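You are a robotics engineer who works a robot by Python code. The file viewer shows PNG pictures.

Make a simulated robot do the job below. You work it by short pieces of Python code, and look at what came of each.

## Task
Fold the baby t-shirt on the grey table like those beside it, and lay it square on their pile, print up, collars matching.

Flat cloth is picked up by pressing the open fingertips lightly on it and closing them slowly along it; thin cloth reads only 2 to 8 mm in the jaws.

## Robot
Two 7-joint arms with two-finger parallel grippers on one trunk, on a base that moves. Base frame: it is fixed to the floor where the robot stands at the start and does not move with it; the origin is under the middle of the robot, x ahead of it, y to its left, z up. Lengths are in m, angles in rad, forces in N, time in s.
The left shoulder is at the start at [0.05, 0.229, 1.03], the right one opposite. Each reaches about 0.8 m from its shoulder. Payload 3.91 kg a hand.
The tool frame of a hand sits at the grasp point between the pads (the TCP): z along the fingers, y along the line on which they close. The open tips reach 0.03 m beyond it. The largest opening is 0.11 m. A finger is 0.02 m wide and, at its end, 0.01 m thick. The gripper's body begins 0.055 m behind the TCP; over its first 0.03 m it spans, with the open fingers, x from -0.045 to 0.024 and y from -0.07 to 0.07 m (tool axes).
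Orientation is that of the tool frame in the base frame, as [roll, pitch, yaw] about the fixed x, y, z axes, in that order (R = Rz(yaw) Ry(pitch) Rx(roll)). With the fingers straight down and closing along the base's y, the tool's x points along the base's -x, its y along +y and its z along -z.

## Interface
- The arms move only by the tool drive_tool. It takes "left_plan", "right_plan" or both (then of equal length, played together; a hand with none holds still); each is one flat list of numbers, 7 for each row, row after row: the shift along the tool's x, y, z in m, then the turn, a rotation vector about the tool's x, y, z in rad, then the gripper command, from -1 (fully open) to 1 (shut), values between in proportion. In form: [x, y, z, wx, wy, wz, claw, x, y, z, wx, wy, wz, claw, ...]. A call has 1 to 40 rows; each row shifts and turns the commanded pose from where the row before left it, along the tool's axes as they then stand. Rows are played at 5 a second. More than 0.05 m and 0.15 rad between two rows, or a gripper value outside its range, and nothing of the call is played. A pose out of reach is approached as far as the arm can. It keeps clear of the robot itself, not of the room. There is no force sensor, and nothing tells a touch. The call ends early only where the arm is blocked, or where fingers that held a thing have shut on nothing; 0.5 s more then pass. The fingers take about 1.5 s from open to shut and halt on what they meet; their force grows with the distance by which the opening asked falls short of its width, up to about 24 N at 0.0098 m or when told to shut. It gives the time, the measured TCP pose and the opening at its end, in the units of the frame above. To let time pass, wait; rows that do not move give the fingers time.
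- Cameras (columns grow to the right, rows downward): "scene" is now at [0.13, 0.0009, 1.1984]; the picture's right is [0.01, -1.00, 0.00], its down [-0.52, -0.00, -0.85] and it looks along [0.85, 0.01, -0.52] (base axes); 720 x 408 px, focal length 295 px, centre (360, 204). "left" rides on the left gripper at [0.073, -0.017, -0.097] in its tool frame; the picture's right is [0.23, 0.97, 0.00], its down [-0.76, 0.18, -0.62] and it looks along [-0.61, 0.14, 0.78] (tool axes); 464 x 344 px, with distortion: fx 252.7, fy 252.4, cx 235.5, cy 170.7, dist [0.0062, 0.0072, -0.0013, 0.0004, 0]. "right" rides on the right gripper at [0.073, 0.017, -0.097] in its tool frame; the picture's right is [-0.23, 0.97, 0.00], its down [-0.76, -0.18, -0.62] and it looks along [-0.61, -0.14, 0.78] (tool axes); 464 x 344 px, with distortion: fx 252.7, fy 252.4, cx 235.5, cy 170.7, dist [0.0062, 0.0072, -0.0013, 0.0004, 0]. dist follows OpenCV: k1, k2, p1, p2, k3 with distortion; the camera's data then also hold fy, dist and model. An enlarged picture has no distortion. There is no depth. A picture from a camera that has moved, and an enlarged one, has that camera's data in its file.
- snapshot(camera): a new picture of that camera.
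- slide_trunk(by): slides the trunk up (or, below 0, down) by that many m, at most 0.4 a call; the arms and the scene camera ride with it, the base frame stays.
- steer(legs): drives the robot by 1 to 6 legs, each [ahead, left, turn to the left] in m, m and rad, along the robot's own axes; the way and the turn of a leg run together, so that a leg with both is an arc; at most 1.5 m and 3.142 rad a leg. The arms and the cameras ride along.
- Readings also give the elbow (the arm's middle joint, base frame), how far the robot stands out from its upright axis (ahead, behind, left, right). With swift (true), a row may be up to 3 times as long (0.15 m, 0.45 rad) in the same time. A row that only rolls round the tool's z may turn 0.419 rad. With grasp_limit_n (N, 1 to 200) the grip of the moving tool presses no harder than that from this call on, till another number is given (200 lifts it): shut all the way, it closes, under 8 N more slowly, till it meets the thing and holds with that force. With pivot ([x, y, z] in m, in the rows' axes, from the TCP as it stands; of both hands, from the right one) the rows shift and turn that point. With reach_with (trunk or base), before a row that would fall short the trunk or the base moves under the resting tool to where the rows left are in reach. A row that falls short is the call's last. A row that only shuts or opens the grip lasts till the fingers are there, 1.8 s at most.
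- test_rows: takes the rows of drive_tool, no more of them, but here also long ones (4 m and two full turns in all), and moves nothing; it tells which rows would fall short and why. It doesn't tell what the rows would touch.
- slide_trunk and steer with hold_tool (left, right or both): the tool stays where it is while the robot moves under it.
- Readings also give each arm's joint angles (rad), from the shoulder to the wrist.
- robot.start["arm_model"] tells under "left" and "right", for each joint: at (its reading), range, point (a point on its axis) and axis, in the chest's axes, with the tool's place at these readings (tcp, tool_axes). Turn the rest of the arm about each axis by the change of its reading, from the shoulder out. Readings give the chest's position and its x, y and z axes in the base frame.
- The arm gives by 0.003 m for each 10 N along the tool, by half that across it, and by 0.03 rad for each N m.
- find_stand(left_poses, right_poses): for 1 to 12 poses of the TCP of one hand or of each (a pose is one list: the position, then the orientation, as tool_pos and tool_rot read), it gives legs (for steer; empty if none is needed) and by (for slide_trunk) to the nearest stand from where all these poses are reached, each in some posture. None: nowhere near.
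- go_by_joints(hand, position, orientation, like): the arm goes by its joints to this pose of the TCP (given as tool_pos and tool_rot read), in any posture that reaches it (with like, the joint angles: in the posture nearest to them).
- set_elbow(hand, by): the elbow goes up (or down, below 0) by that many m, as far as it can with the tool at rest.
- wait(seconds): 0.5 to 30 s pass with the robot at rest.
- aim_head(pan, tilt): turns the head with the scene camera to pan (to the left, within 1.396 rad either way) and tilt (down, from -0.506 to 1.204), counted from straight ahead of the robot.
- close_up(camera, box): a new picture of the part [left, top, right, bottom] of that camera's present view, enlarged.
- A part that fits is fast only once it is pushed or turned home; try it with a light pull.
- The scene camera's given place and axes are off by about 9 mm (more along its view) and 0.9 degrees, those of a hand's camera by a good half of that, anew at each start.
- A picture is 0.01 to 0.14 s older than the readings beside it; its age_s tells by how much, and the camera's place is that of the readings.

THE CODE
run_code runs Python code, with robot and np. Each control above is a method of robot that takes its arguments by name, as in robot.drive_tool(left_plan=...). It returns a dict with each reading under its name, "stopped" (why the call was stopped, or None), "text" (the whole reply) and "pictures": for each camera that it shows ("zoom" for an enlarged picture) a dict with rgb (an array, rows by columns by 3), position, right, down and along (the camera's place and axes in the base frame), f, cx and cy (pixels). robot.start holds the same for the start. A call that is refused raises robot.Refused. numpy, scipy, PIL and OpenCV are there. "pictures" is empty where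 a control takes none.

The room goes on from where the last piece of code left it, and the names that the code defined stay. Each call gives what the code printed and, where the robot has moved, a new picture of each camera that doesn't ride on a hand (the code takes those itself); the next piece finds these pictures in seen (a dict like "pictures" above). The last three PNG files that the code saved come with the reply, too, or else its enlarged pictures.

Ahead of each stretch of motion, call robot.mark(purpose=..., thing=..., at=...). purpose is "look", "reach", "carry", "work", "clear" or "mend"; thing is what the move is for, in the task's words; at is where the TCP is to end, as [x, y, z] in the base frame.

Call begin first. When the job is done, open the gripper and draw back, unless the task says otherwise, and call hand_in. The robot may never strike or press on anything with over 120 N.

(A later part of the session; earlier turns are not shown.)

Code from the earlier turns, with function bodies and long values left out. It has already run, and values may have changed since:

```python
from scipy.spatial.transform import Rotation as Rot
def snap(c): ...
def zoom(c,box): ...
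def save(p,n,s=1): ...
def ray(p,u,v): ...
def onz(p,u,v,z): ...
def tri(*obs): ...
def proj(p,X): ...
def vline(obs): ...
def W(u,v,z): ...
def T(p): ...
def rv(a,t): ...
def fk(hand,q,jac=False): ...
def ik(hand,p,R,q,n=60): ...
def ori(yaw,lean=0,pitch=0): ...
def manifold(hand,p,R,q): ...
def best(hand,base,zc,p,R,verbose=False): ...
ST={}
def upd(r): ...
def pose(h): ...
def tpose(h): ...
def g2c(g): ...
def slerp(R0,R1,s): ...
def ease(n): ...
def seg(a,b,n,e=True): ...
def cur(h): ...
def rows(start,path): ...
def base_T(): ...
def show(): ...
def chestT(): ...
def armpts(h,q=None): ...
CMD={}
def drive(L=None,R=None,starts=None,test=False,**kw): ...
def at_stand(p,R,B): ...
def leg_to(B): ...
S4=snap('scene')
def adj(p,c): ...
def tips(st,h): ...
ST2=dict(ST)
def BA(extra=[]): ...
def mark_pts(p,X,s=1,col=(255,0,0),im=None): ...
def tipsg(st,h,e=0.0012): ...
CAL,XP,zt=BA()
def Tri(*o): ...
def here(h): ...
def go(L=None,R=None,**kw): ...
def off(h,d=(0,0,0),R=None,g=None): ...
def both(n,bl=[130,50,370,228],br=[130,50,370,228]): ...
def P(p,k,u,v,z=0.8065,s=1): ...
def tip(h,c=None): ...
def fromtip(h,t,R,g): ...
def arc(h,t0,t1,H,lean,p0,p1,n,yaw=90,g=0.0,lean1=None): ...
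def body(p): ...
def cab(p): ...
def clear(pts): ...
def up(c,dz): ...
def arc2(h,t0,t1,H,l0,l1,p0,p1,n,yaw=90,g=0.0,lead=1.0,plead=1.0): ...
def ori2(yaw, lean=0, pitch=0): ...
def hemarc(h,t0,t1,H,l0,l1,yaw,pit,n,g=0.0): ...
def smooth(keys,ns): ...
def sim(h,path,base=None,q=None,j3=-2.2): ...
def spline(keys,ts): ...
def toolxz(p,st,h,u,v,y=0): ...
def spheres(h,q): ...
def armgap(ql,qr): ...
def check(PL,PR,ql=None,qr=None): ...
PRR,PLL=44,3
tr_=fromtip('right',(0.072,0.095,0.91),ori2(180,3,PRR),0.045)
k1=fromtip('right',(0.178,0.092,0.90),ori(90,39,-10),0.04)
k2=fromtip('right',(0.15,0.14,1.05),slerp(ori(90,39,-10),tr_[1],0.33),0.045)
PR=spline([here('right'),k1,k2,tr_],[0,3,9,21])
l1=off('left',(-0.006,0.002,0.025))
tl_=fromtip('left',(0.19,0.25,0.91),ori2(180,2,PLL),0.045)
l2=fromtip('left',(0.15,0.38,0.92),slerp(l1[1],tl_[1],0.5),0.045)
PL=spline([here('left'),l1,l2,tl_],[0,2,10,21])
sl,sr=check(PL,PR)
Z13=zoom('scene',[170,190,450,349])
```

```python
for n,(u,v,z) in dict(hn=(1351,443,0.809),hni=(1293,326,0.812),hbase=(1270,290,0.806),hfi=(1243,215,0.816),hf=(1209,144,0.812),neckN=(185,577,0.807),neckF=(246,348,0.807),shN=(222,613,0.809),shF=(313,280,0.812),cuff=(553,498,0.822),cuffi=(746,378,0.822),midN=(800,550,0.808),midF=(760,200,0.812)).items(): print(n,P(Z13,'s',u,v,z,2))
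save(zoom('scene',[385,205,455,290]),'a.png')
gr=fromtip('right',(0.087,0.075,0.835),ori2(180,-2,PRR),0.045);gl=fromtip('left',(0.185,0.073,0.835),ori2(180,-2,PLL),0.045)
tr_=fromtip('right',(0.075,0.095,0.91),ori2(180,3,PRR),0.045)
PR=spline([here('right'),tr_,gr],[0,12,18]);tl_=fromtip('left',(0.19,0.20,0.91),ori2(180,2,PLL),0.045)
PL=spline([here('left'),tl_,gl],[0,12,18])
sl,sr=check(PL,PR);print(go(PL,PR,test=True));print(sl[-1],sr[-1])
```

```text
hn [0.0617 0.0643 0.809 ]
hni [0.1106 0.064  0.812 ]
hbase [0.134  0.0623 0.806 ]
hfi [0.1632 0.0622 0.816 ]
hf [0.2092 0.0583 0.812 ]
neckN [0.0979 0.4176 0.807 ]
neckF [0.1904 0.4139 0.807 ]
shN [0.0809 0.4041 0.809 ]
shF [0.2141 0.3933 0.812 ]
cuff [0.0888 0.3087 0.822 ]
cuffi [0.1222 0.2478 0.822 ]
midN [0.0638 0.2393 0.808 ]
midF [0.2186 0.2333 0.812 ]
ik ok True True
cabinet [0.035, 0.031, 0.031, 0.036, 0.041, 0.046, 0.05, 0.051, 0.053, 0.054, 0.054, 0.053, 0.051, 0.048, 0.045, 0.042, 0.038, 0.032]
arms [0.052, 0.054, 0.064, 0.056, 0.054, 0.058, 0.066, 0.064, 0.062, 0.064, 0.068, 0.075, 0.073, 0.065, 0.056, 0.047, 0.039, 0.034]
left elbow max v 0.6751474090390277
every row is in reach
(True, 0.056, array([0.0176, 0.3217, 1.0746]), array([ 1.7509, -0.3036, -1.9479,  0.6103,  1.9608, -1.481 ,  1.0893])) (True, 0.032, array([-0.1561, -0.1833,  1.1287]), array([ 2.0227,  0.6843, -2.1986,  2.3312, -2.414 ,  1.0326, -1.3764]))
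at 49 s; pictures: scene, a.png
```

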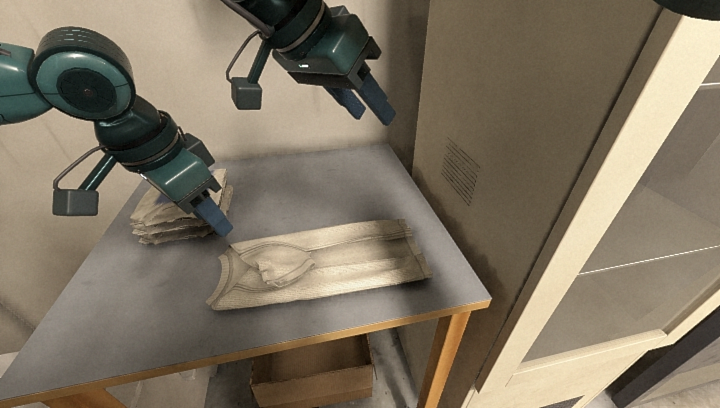

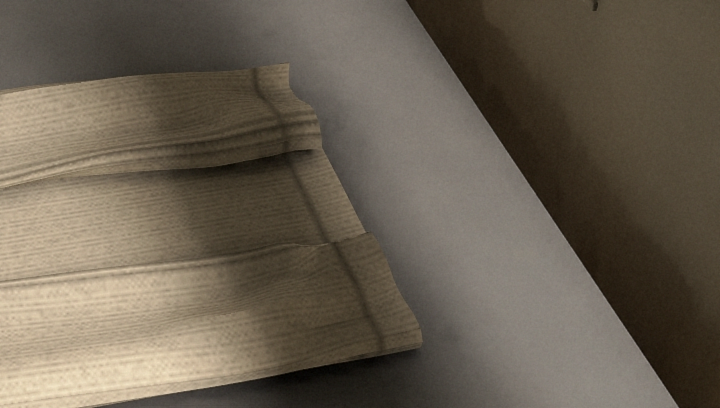

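```python
gr=fromtip('right',(0.091,0.075,0.84),ori2(180,-2,PRR),0.044);gl=fromtip('left',(0.186,0.072,0.835),ori2(180,-2,PLL),0.044)
PR=spline([here('right'),tr_,gr],[0,12,18]);PL=spline([here('left'),tl_,gl],[0,12,18])
robot.mark(purpose="reach",thing="hem corners of the t-shirt",at=list(W(*gr[0])))
go(PL,PR);show();print(armgap(ST['left_joint angles'],ST['right_joint angles']))
L14=snap('left');R14=snap('right');save(np.hstack([L14['rgb'],R14['rgb']]),'b.png',1.6)
Z14=zoom('scene',[300,160,520,285]);save(Z14,'a.png',2)
```

```text
t 52.9 stopped None base (array([-0.3369,  0.2851]), np.float64(-13.006141949469688)) chest z 1.0304 out [0.6, 0.3, 0.3, 0.48]
left [0.1844 0.0713 0.8646] z [ 0.0488  0.0358 -0.9982] y [-0.0061  0.9993  0.0355] open 0.0443 elbow [0.0174 0.3199 1.07  ] q [ 1.73  -0.311 -1.906  0.585  1.915 -1.501  1.087]
right [0.0711 0.0741 0.861 ] z [ 0.6965  0.027  -0.7171] y [-0.0035  0.9994  0.0342] open 0.0434 elbow [-0.1566 -0.1843  1.1279] q [ 2.019  0.689 -2.182  2.318 -2.396  1.03  -1.403]
right arm clearance 0.029891811453277267
0.029
at 53 s; pictures: scene, b.png, a.png
```

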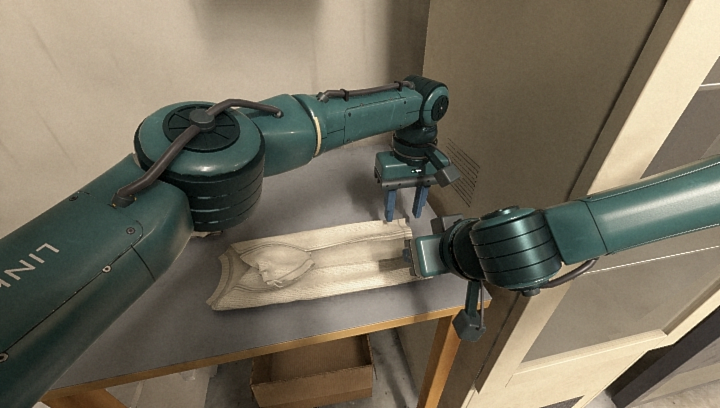

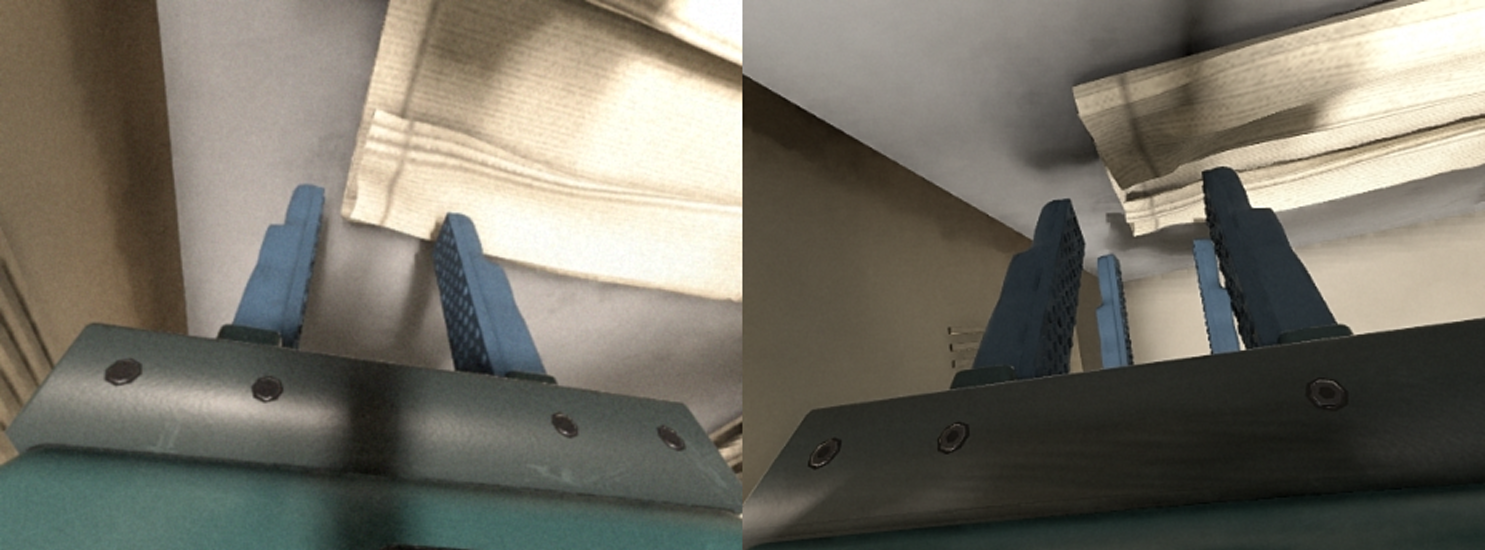

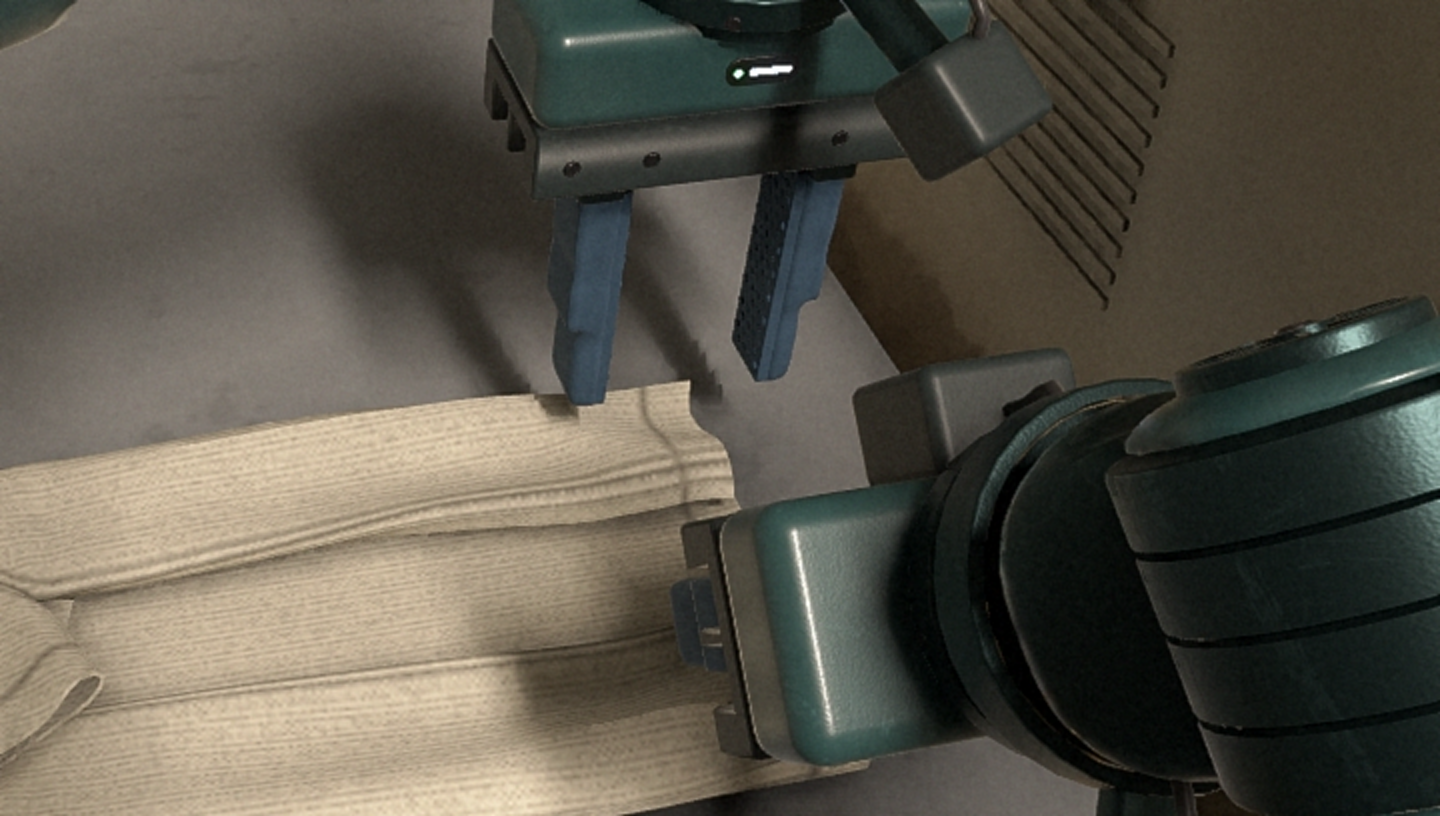

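```python
print('L hf',P(L14,'l',343,216,0.809,1.6),'L hfi',P(L14,'l',376,111,0.812,1.6),'base hem',P(L14,'l',380,40,0.806,1.6))
print('R hn',P(R14,'r',1074-742.4,87,0.807,1.6),Tri((R14,'r',(1074-742.4)/1.6,87/1.6),(Z13,'s',1349/2,449/2)))
print('table edge',P(L14,'l',187,330,0.802,1.6),P(L14,'l',157,5,0.802,1.6),P(R14,'r',3,76,0.802,1.6))
gr=fromtip('right',(0.091,0.075,0.811),ori2(180,-2,PRR),0.044);gl=fromtip('left',(0.184,0.072,0.8045),ori2(180,-2,PLL),0.044)
PR=seg(here('right'),gr,5);PL=seg(here('left'),gl,5)
check(PL,PR);go(PL,PR);show();print('cmd',CMD['left'][0],CMD['right'][0])
both('a.png');
```

```text
L hf [0.2031 0.0592 0.809 ] L hfi [0.1537 0.0629 0.812 ] base hem [0.1325 0.0595 0.806 ]
R hn [0.062  0.0653 0.807 ] (array([0.0602, 0.0656, 0.8082]), [0.0, 0.0])
table edge [ 0.3066 -0.0164  0.802 ] [ 0.1398 -0.0131  0.802 ] [ 0.0309 -0.0089  0.802 ]
ik ok True True
cabinet [0.03, 0.029, 0.028, 0.028, 0.027]
arms [0.029, 0.028, 0.028, 0.027, 0.027]
left elbow max v 0.32143084619849477
t 54.4 stopped None base (array([-0.3369,  0.2851]), np.float64(-13.006141949469688)) chest z 1.0295 out [0.6, 0.3, 0.3, 0.48]
left [0.1821 0.0713 0.8358] z [ 0.0509  0.0347 -0.9981] y [-0.0042  0.9994  0.0345] open 0.0443 elbow [0.0193 0.3201 1.058 ] q [ 1.696 -0.307 -1.958  0.613  1.93  -1.442  1.103]
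right [0.0715 0.075  0.8346] z [ 0.7015  0.027  -0.7121] y [-0.0019  0.9993  0.0361] open 0.0432 elbow [-0.1466 -0.1837  1.1069] q [ 1.93   0.679 -2.194  2.302 -2.506  1.044 -1.358]
right arm clearance 0.027634701264854053
cmd [0.1824 0.071  0.8344] [0.0702 0.0742 0.8326]
at 54 s; pictures: scene, a.png
```

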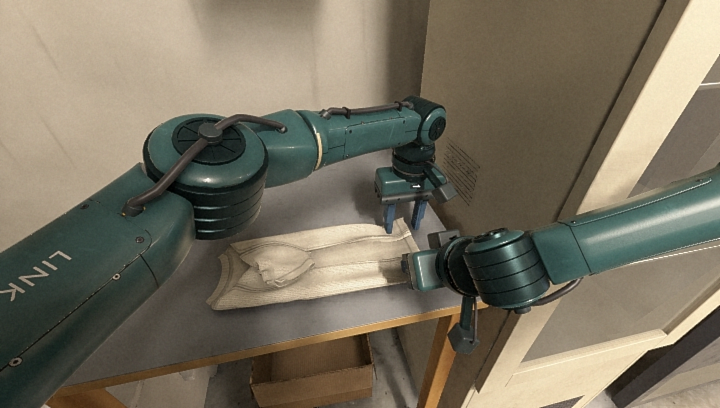

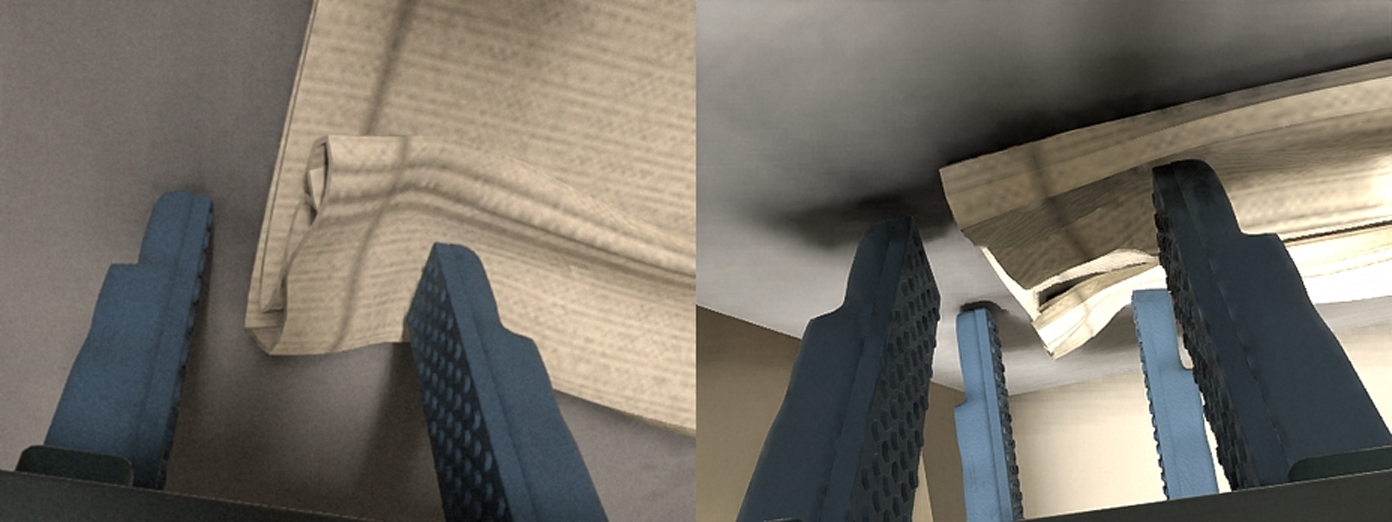

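```python
a=off('left',(0,0.017,-0.0007),g=0.0);b=off('right',(0,0.017,0.0),g=0.0)
PL=seg(here('left'),a,8,False)+[a];PR=seg(here('right'),b,8,False)+[b]
go(PL,PR);show()
both('a.png');
```

```text
t 56.4 stopped None base (array([-0.3369,  0.2851]), np.float64(-13.006141949469688)) chest z 1.0294 out [0.6, 0.3, 0.3, 0.46]
left [0.1818 0.0871 0.8361] z [ 0.0508  0.0368 -0.998 ] y [-0.0053  0.9993  0.0365] open 0.0042 elbow [0.031  0.3414 1.0671] q [ 1.721 -0.227 -1.951  0.745  1.918 -1.419  1.148]
right [0.0716 0.0907 0.8351] z [ 0.7016  0.0256 -0.7121] y [0.0001 0.9993 0.0361] open 0.0075 elbow [-0.1332 -0.1723  1.107 ] q [ 1.913  0.623 -2.164  2.293 -2.494  1.082 -1.326]
right arm clearance 0.027181211757719675
at 56 s; pictures: scene, a.png
```

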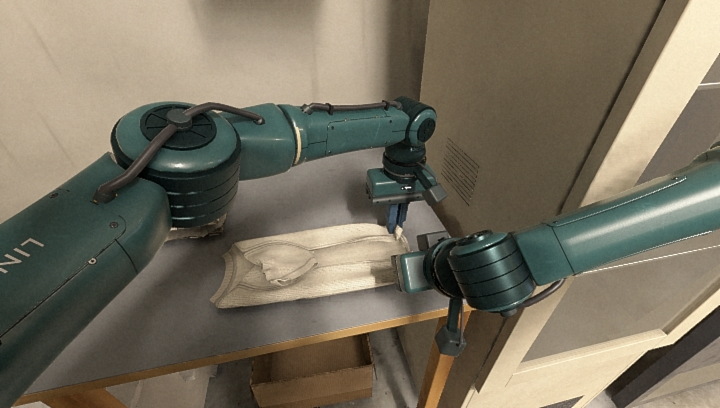

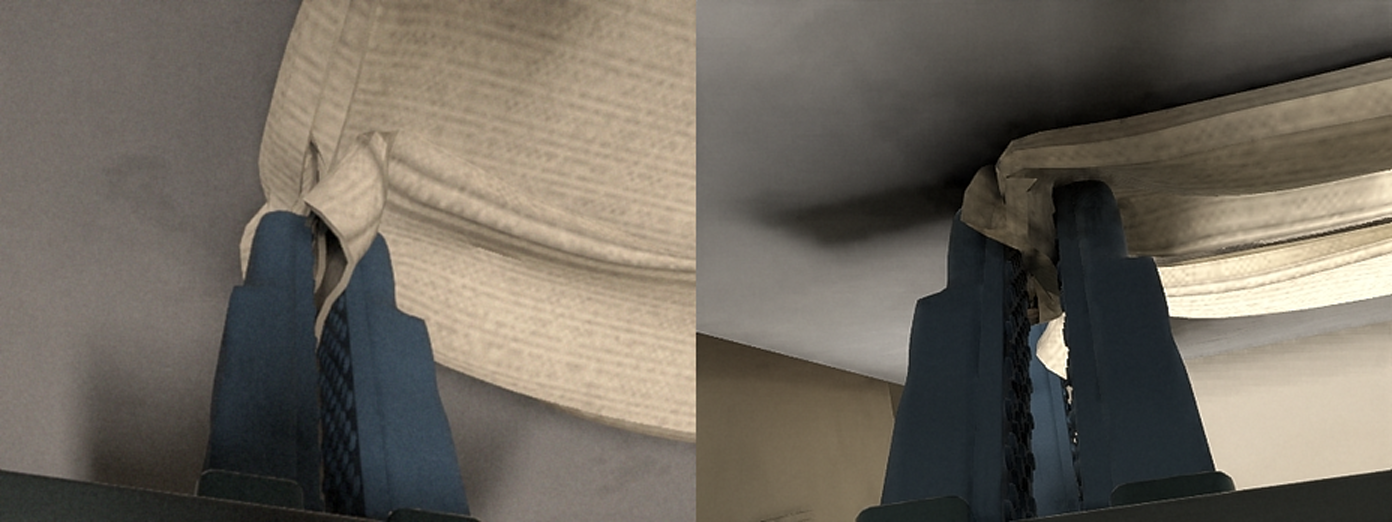

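```python
Z15=zoom('scene',[170,190,450,349])
tl0=tip('left');tr0=tip('right');print(tl0,tr0)
def mk(n=20,vend=0.363,lr=2,ll=15,H=0.112):
    PL=hemarc('left',tl0,(tl0[0]+0.010,vend-0.003,0.838),H,-2,ll,180,PLL,n)
    PR=hemarc('right',tr0,(tr0[0]+0.010,vend,0.842),H,-2,lr,180,PRR,n)
    return PL,PR
PL,PR=mk()
sl,sr=check(PL,PR);print(go(PL,PR,test=True));print([round(x[3][2],2) for x in sr])
robot.mark(purpose="work",thing="hem of the t-shirt, folded up to the collar",at=list(W(*PR[-1][0])))
go(PL[:8],PR[:8]);show()
Z16=zoom('scene',[170,130,490,312]);save(Z16,'a.png',2)
L16=snap('left');R16=snap('right');save(np.hstack([L16['rgb'],R16['rgb']]),'b.png',1.6)
save(Z15,'c.png',2)
```

```text
[0.184  0.089  0.8038] [0.091 0.092 0.811]
ik ok True True
cabinet [0.028, 0.03, 0.032, 0.033, 0.035, 0.036, 0.036, 0.028, 0.019, 0.01, 0.002, 0.005, 0.015, 0.029, 0.043, 0.054, 0.063, 0.069, 0.074, 0.076]
arms [0.026, 0.026, 0.026, 0.026, 0.026, 0.025, 0.025, 0.025, 0.025, 0.025, 0.025, 0.025, 0.026, 0.026, 0.026, 0.026, 0.026, 0.026, 0.026, 0.026]
left elbow max v 0.6635359450110473
every row is in reach
[np.float64(-2.15), np.float64(-2.14), np.float64(-2.12), np.float64(-2.09), np.float64(-2.05), np.float64(-2.0), np.float64(-1.96), np.float64(-1.91), np.float64(-1.87), np.float64(-1.84), np.float64(-1.82), np.float64(-1.81), np.float64(-1.81), np.float64(-1.81), np.float64(-1.83), np.float64(-1.85), np.float64(-1.87), np.float64(-1.89), np.float64(-1.92), np.float64(-1.93)]
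t 59.0 stopped None base (array([-0.3369,  0.2851]), np.float64(-13.006141949469688)) chest z 1.0297 out [0.58, 0.3, 0.33, 0.39]
left [0.1865 0.1733 0.9471] z [ 0.051  -0.0744 -0.9959] y [ 0.0014  0.9972 -0.0744] open 0.004 elbow [0.0502 0.4601 1.1418] q [ 1.962  0.166 -1.852  1.201  1.988 -1.435  1.199]
right [0.0738 0.1744 0.9443] z [ 0.6954  0.0123 -0.7185] y [-0.0046  0.9999  0.0126] open 0.0044 elbow [-0.1168 -0.1038  1.185 ] q [ 2.149  0.379 -1.911  2.201 -2.011  1.192 -1.388]
right arm clearance 0.02709470881938182
at 59 s; pictures: scene, a.png, b.png, c.png
```

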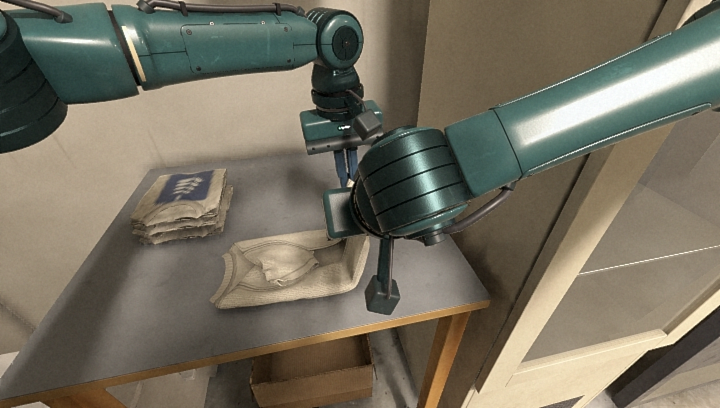

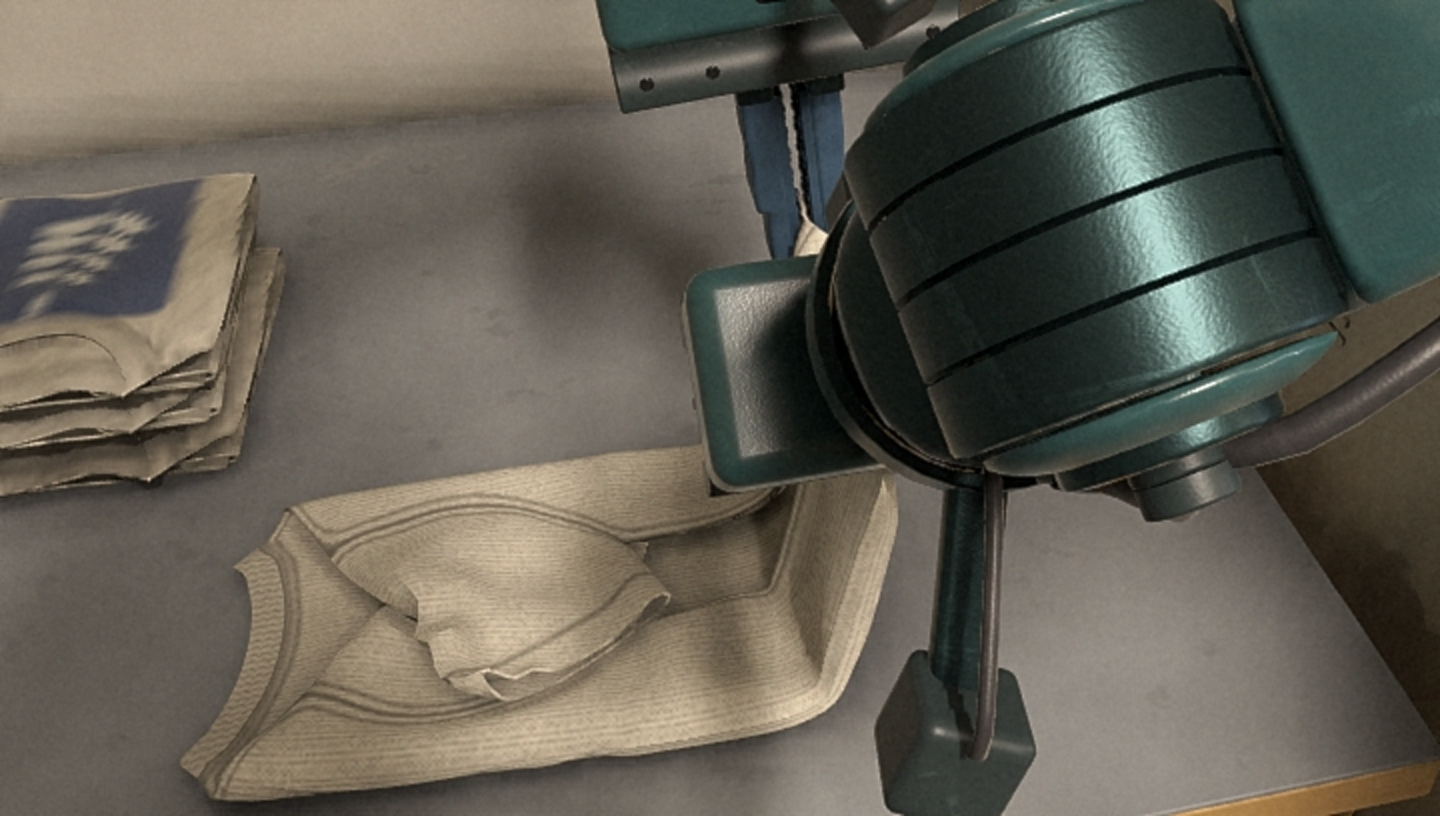

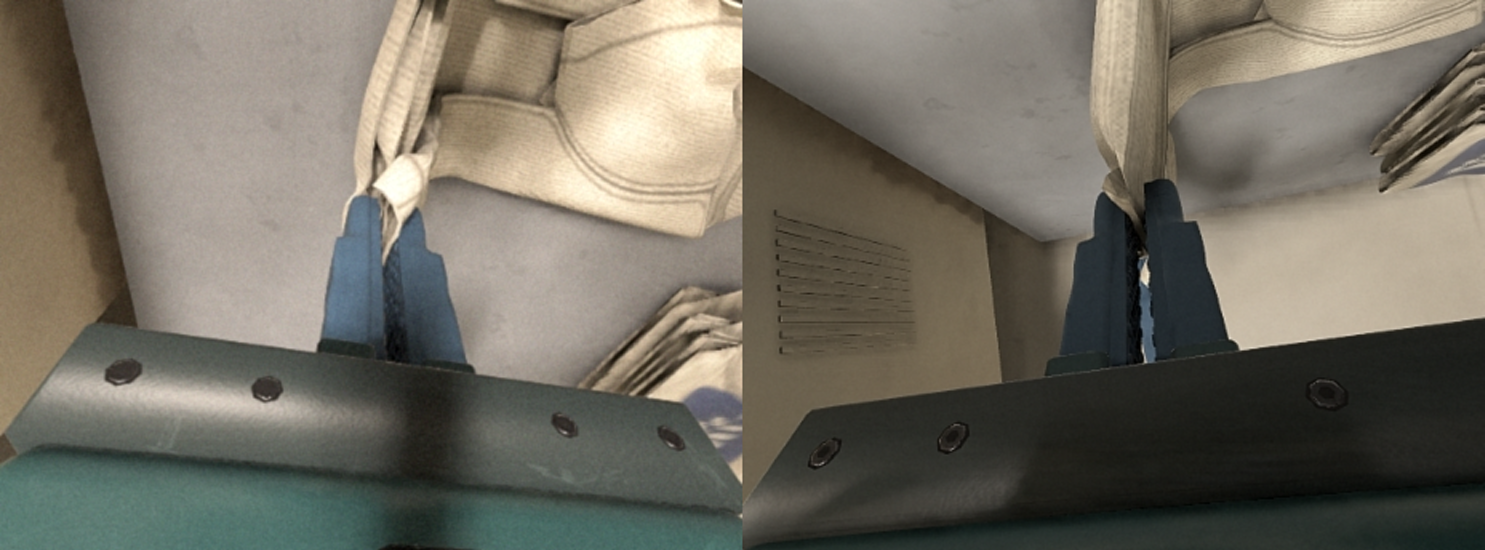

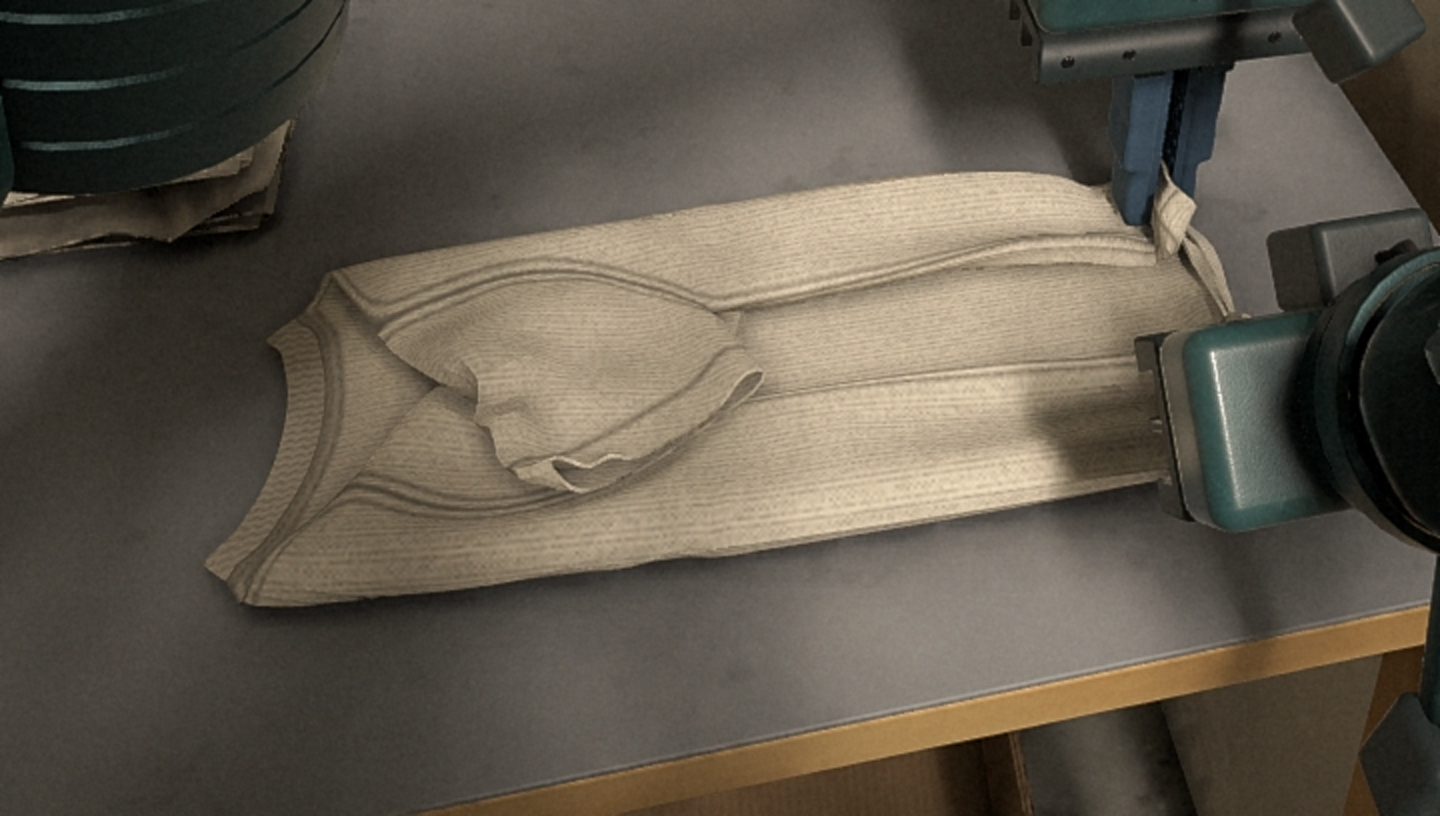

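```python
for n,(u,v,z) in dict(neckN=(180,763,0.807),neckF=(233,567,0.807),shN=(212,798,0.809),shF=(290,508,0.812),n1=(400,787,0.808),n2=(700,742,0.808),f1=(450,478,0.812),f2=(680,448,0.812)).items(): print(n,P(Z16,'s',u,v,z,2))
upd(robot.set_elbow(hand="right",by=0.03));show()
PL,PR=mk(vend=0.364)
# end of the hem over the collar half's centre line
for i in range(8,20):
    s=(i-7)/12
    PL[i]=(PL[i][0]+[0.003*s,0,0],PL[i][1],0.0);PR[i]=(PR[i][0]+[0.003*s,0,0],PR[i][1],0.0)
sl,sr=check(PL[8:],PR[8:]);t=go(PL[8:],PR[8:],test=True);print(t)
if 'every row' in t and min(x[1] for x in sr)>0.02:
    go(PL[8:],PR[8:]);show()
    Z17=zoom('scene',[150,190,390,326]);save(Z17,'a.png',2)
    L17=snap('left');R17=snap('right');save(np.hstack([L17['rgb'],R17['rgb']]),'b.png',1.6)
```

```text
neckN [0.1006 0.4127 0.807 ]
neckF [0.1921 0.4079 0.807 ]
shN [0.0821 0.3991 0.809 ]
shF [0.2158 0.3875 0.812 ]
n1 [0.0726 0.3388 0.808 ]
n2 [0.0667 0.2391 0.808 ]
f1 [0.2185 0.3238 0.812 ]
f2 [0.2141 0.2275 0.812 ]
t 59.7 stopped None base (array([-0.3369,  0.2851]), np.float64(-13.006141949469688)) chest z 1.0306 out [0.58, 0.3, 0.33, 0.38]
left [0.1862 0.1732 0.9473] z [ 0.051  -0.0764 -0.9958] y [ 0.0015  0.9971 -0.0764] open 0.004 elbow [0.0504 0.46   1.143 ] q [ 1.96   0.166 -1.854  1.203  1.986 -1.433  1.201]
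right [0.0738 0.1749 0.9442] z [ 0.6976  0.0103 -0.7164] y [-0.0033  0.9999  0.0112] open 0.0044 elbow [-0.1264 -0.0891  1.2111] q [ 2.248  0.337 -2.005  2.203 -1.984  1.094 -1.335]
right arm clearance 0.036795180101229355
ik ok True True
cabinet [0.03, 0.021, 0.017, 0.021, 0.032, 0.045, 0.058, 0.069, 0.078, 0.084, 0.078, 0.075]
arms [0.025, 0.025, 0.025, 0.025, 0.026, 0.026, 0.026, 0.026, 0.026, 0.026, 0.026, 0.026]
left elbow max v 0.6631383777412261
every row is in reach
at 60 s; pictures: scene
```

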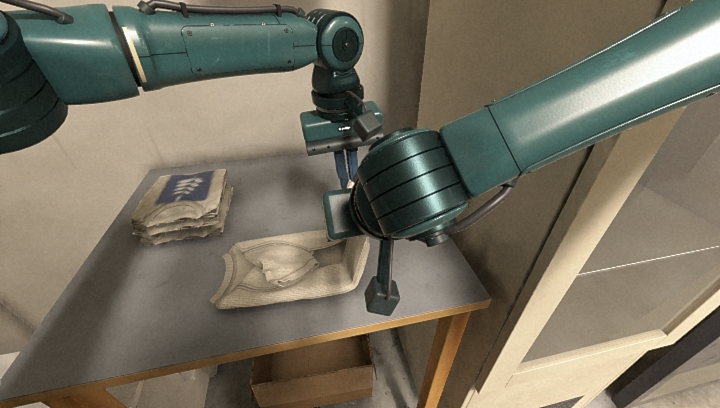

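```python
go(PL[8:],PR[8:]);show()
Z17=zoom('scene',[150,190,390,326]);save(Z17,'a.png',2)
L17=snap('left');R17=snap('right');save(np.hstack([L17['rgb'],R17['rgb']]),'b.png',1.6)
```

```text
t 62.7 stopped None base (array([-0.3369,  0.2851]), np.float64(-13.006141949469688)) chest z 1.0307 out [0.54, 0.3, 0.52, 0.3]
left [0.1955 0.3691 0.8668] z [ 0.0529 -0.2552 -0.9654] y [ 0.0032  0.9668 -0.2554] open 0.004 elbow [0.0157 0.6621 1.0939] q [ 1.899  0.85  -1.957  1.712  1.861 -1.161  1.007]
right [0.0836 0.3647 0.8625] z [ 0.6965 -0.0224 -0.7172] y [-0.0001  0.9995 -0.0313] open 0.0044 elbow [-0.0553  0.1046  1.1409] q [ 1.99  -0.333 -1.939  1.688 -2.002  1.257 -1.189]
right arm clearance 0.07600015147555847
at 63 s; pictures: scene, a.png, b.png
```

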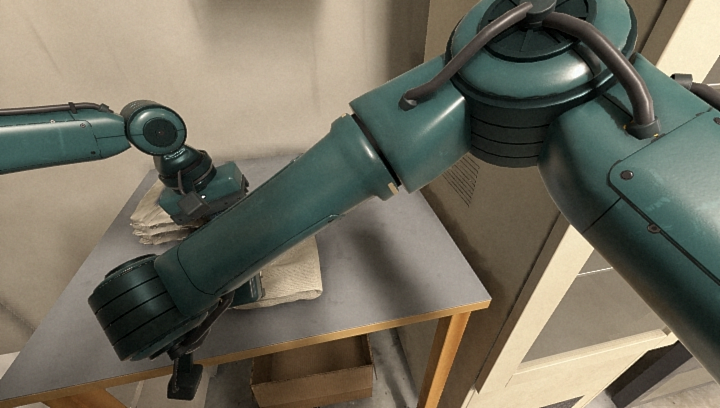

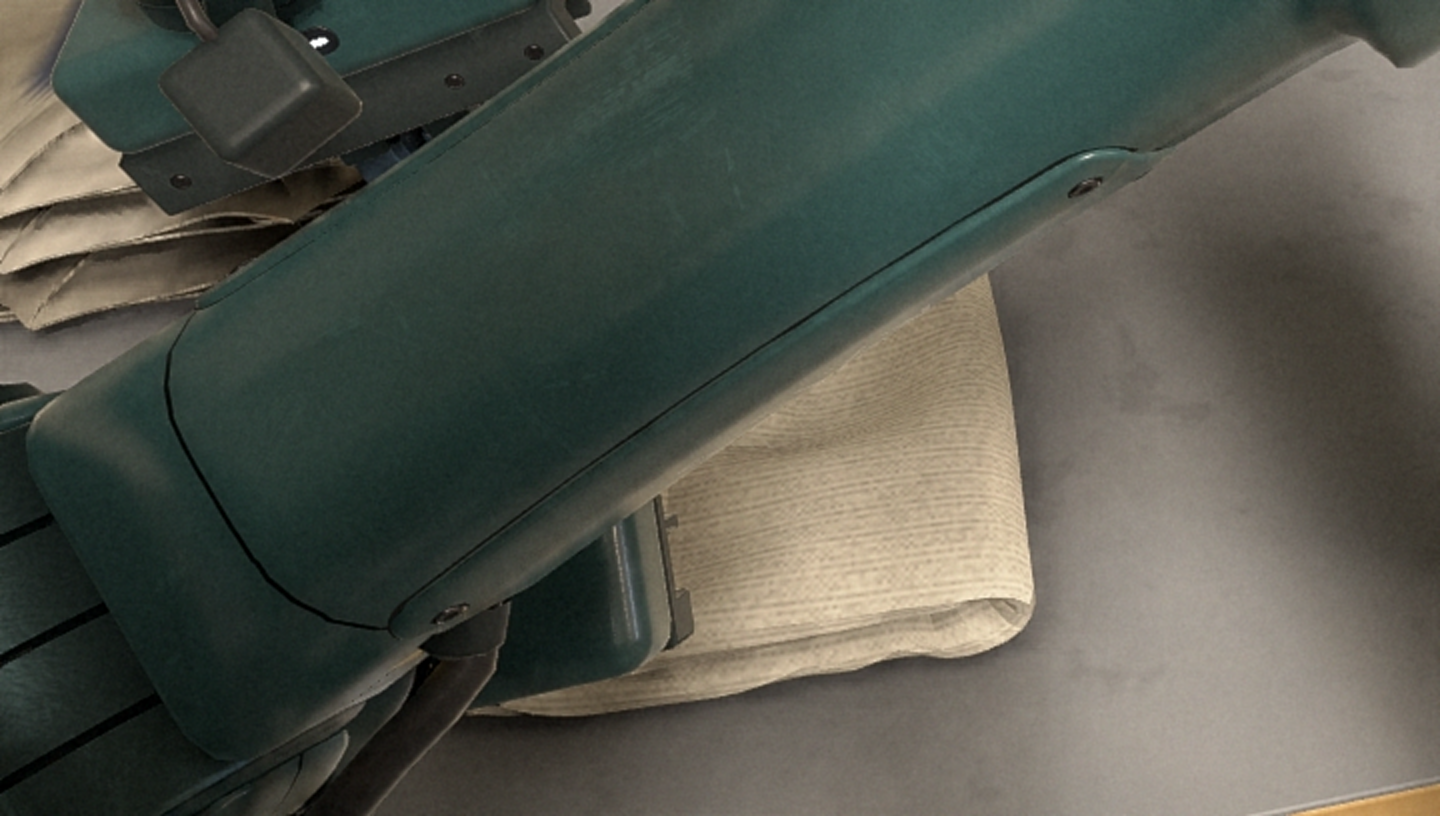

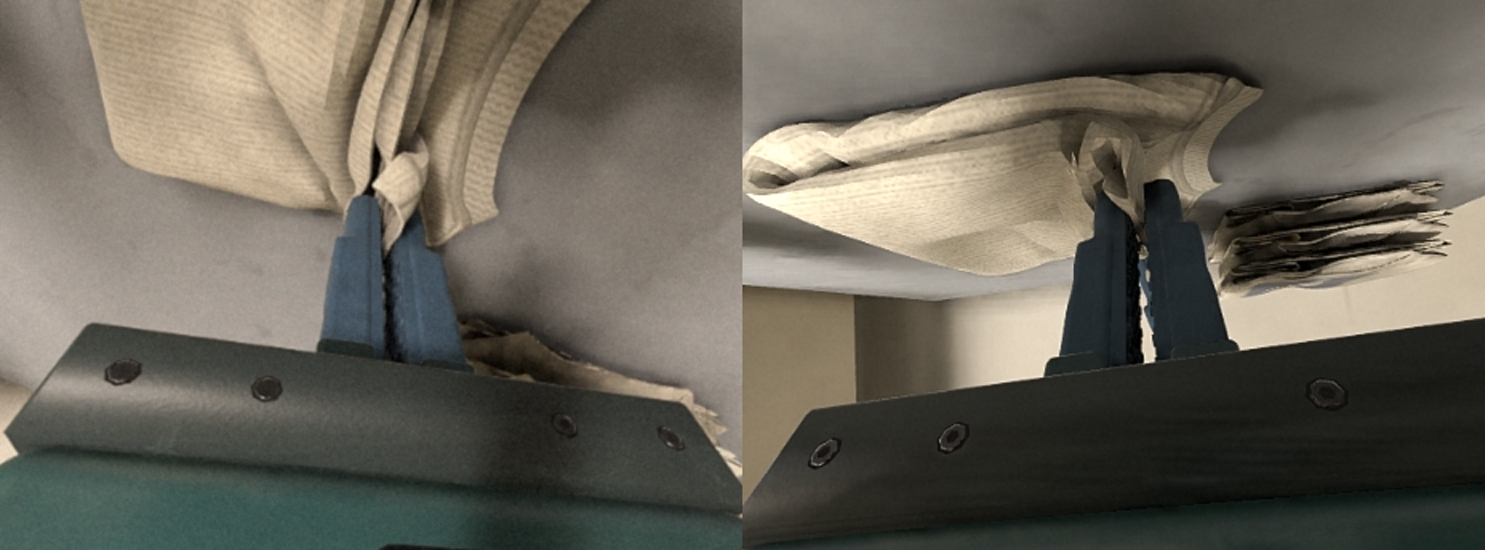

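```python
print('fold edge',P(Z17,'s',1034,600,0.817,2),P(Z17,'s',990,275,0.817,2),P(L17,'l',112,150,0.817,1.6),P(L17,'l',85,10,0.817,1.6))
print('neckF',P(L17,'l',498,215,0.807,1.6),'neckN',P(R17,'r',1263-742.4,90,0.807,1.6),'neckF R',P(R17,'r',1219-742.4,185,0.807,1.6))
print(tip('left'),tip('right'))
save(zoom('left',[130,20,370,198]),'a.png',2);save(zoom('right',[130,20,370,198]),'b.png',2)
```

```text
fold edge [0.0719 0.2425 0.817 ] [0.196  0.2406 0.817 ] [0.2223 0.2261 0.817 ] [0.1646 0.2288 0.817 ]
neckF [0.1951 0.4047 0.807 ] neckN [0.1027 0.4118 0.807 ] neckF R [0.1979 0.4039 0.807 ]
[0.197 0.361 0.838] [0.104 0.364 0.842]
at 63 s; pictures: a.png, b.png
```

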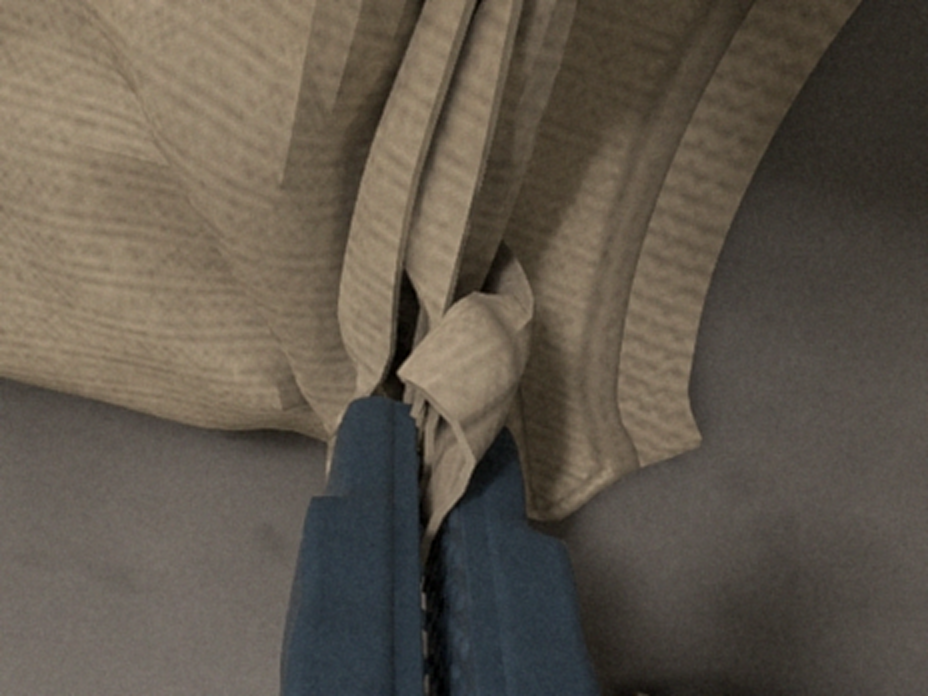

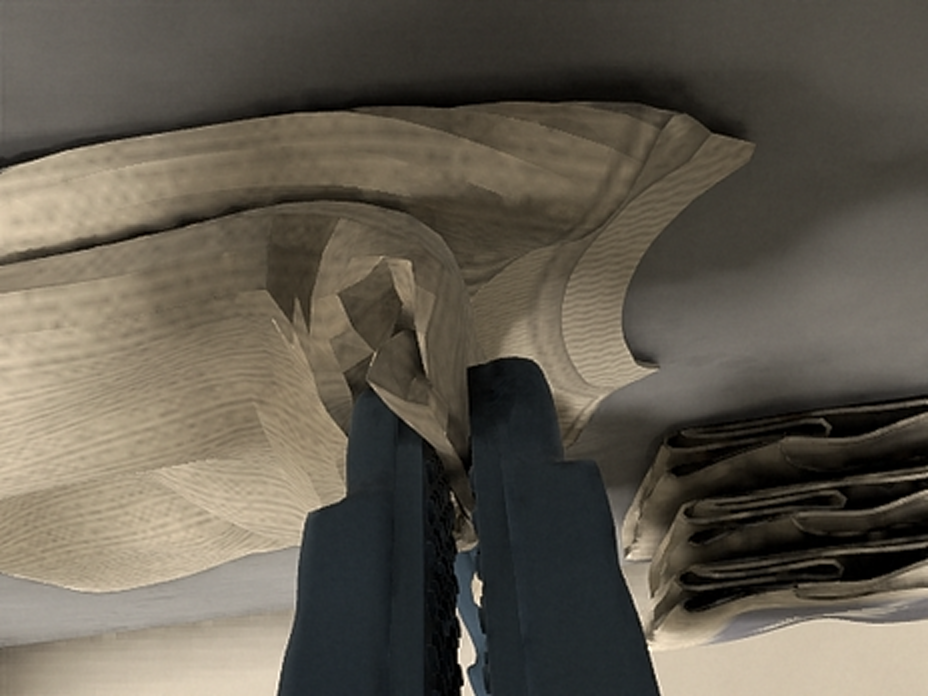

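```python
a=fromtip('left',tip('left')+[0,0.015,-0.002],ori2(180,15,PLL),0.04);b=fromtip('right',tip('right')+[0,0.016,-0.004],ori2(180,0,PRR),0.04)
PL=seg(here('left'),a,5,False);PR=seg(here('right'),b,5,False)
check(PL,PR);t=go(PL,PR,test=True);print(t)
if 'every row' in t:
    robot.mark(purpose="clear",thing="hem of the t-shirt",at=list(W(*b[0])))
    go(PL,PR);show()
    save(zoom('left',[110,10,390,218]),'a.png',2);save(zoom('right',[110,10,390,218]),'b.png',2)
```

```text
ik ok True True
cabinet [0.074, 0.076, 0.072, 0.074, 0.071]
arms [0.027, 0.027, 0.027, 0.027, 0.028]
left elbow max v 0.6725595106197183
every row is in reach
t 65.0 stopped None base (array([-0.3369,  0.2851]), np.float64(-13.006141949469688)) chest z 1.0301 out [0.54, 0.3, 0.53, 0.3]
left [0.1953 0.3832 0.8645] z [ 0.0544 -0.2549 -0.9654] y [-0.0026  0.9668 -0.2554] open 0.0403 elbow [0.0088 0.6721 1.091 ] q [ 1.901  0.89  -1.96   1.726  1.854 -1.168  0.99 ]
right [0.0839 0.3807 0.8587] z [ 0.6947 -0.0019 -0.7193] y [ 0.0001  1.     -0.0026] open 0.0396 elbow [-0.0487  0.1075  1.121 ] q [ 1.92  -0.351 -1.902  1.644 -2.047  1.293 -1.203]
right arm clearance 0.07884741334139109
at 65 s; pictures: scene, a.png, b.png
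```

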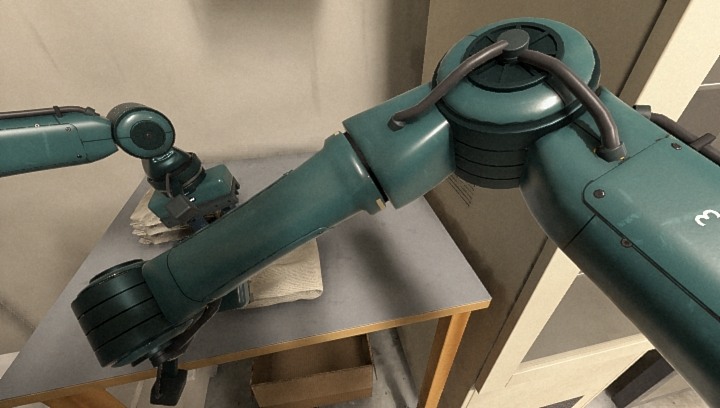

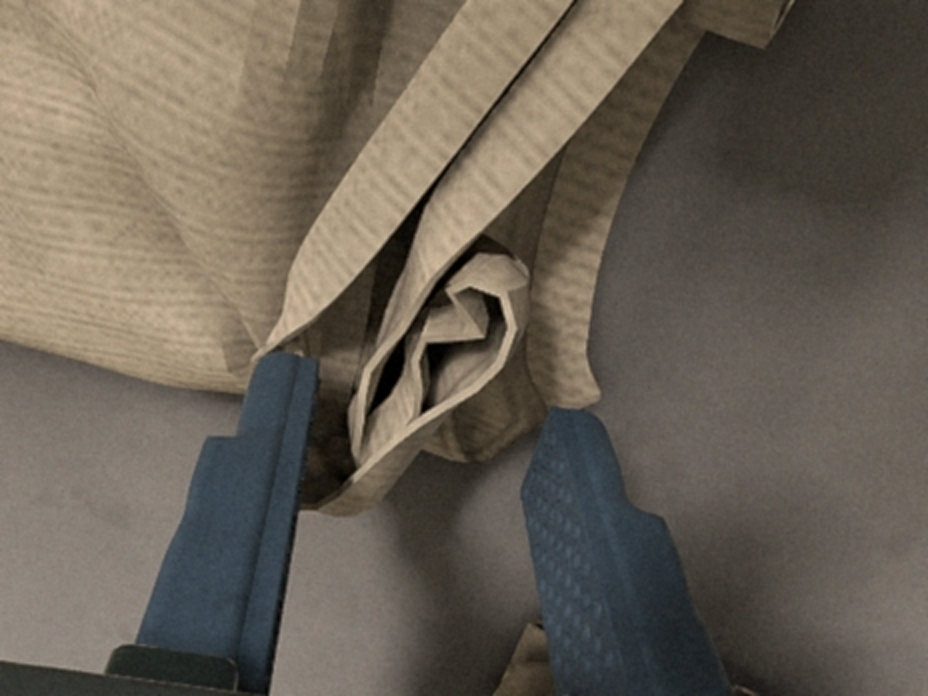

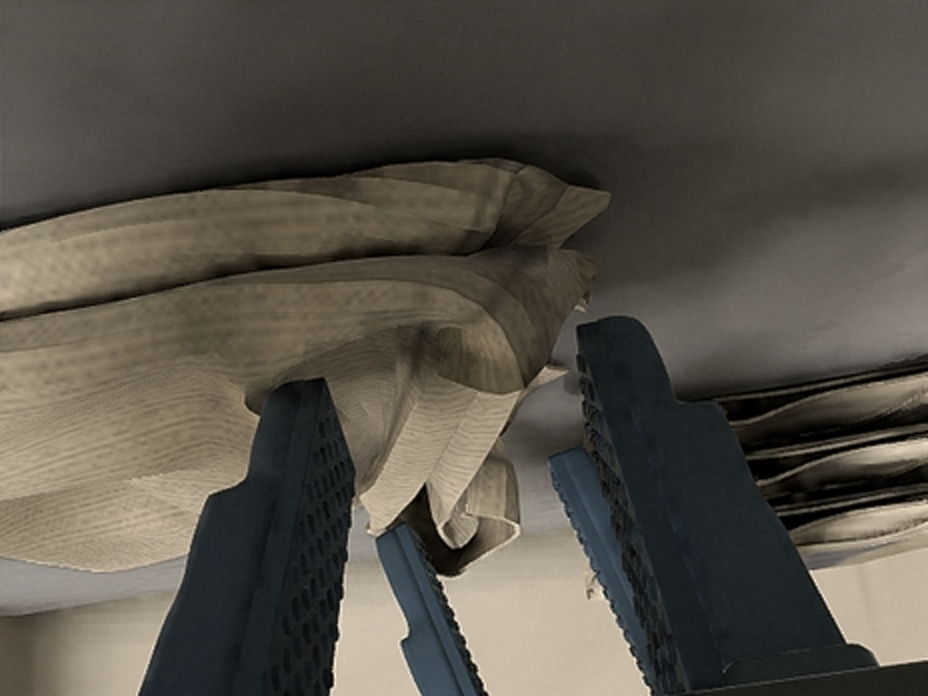

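```python
a=fromtip('left',tip('left')+[0.002,0.030,0.003],ori2(180,15,PLL),0.04);b=fromtip('right',tip('right')+[-0.010,0.032,0.001],ori2(180,-10,PRR),0.04)
PL=seg(here('left'),a,6,False);PR=seg(here('right'),b,6,False)
check(PL,PR);t=go(PL,PR,test=True);print(t)
if 'every row' in t:
    go(PL,PR);show()
    save(zoom('left',[110,10,390,218]),'a.png',2);save(zoom('right',[110,10,390,218]),'b.png',2)
```

```text
ik ok True True
cabinet [0.071, 0.071, 0.071, 0.071, 0.072, 0.072]
arms [0.03, 0.033, 0.035, 0.038, 0.041, 0.043]
left elbow max v 0.6913637157417016
every row is in reach
t 66.5 stopped None base (array([-0.3369,  0.2851]), np.float64(-13.006141949469688)) chest z 1.0301 out [0.53, 0.3, 0.54, 0.3]
left [0.1971 0.4136 0.8675] z [ 0.0569 -0.2566 -0.9648] y [-0.0039  0.9663 -0.2573] open 0.0403 elbow [-0.0042  0.6922  1.0861] q [ 1.906  0.97  -1.953  1.733  1.854 -1.201  0.925]
right [0.074  0.4088 0.8591] z [ 0.6932  0.1234 -0.7101] y [0.0024 0.9848 0.1735] open 0.0396 elbow [-0.0458  0.1081  1.1099] q [ 1.878 -0.354 -1.871  1.656 -2.133  1.236 -1.061]
right arm clearance 0.07860169497026787
at 67 s; pictures: scene, a.png, b.png
```

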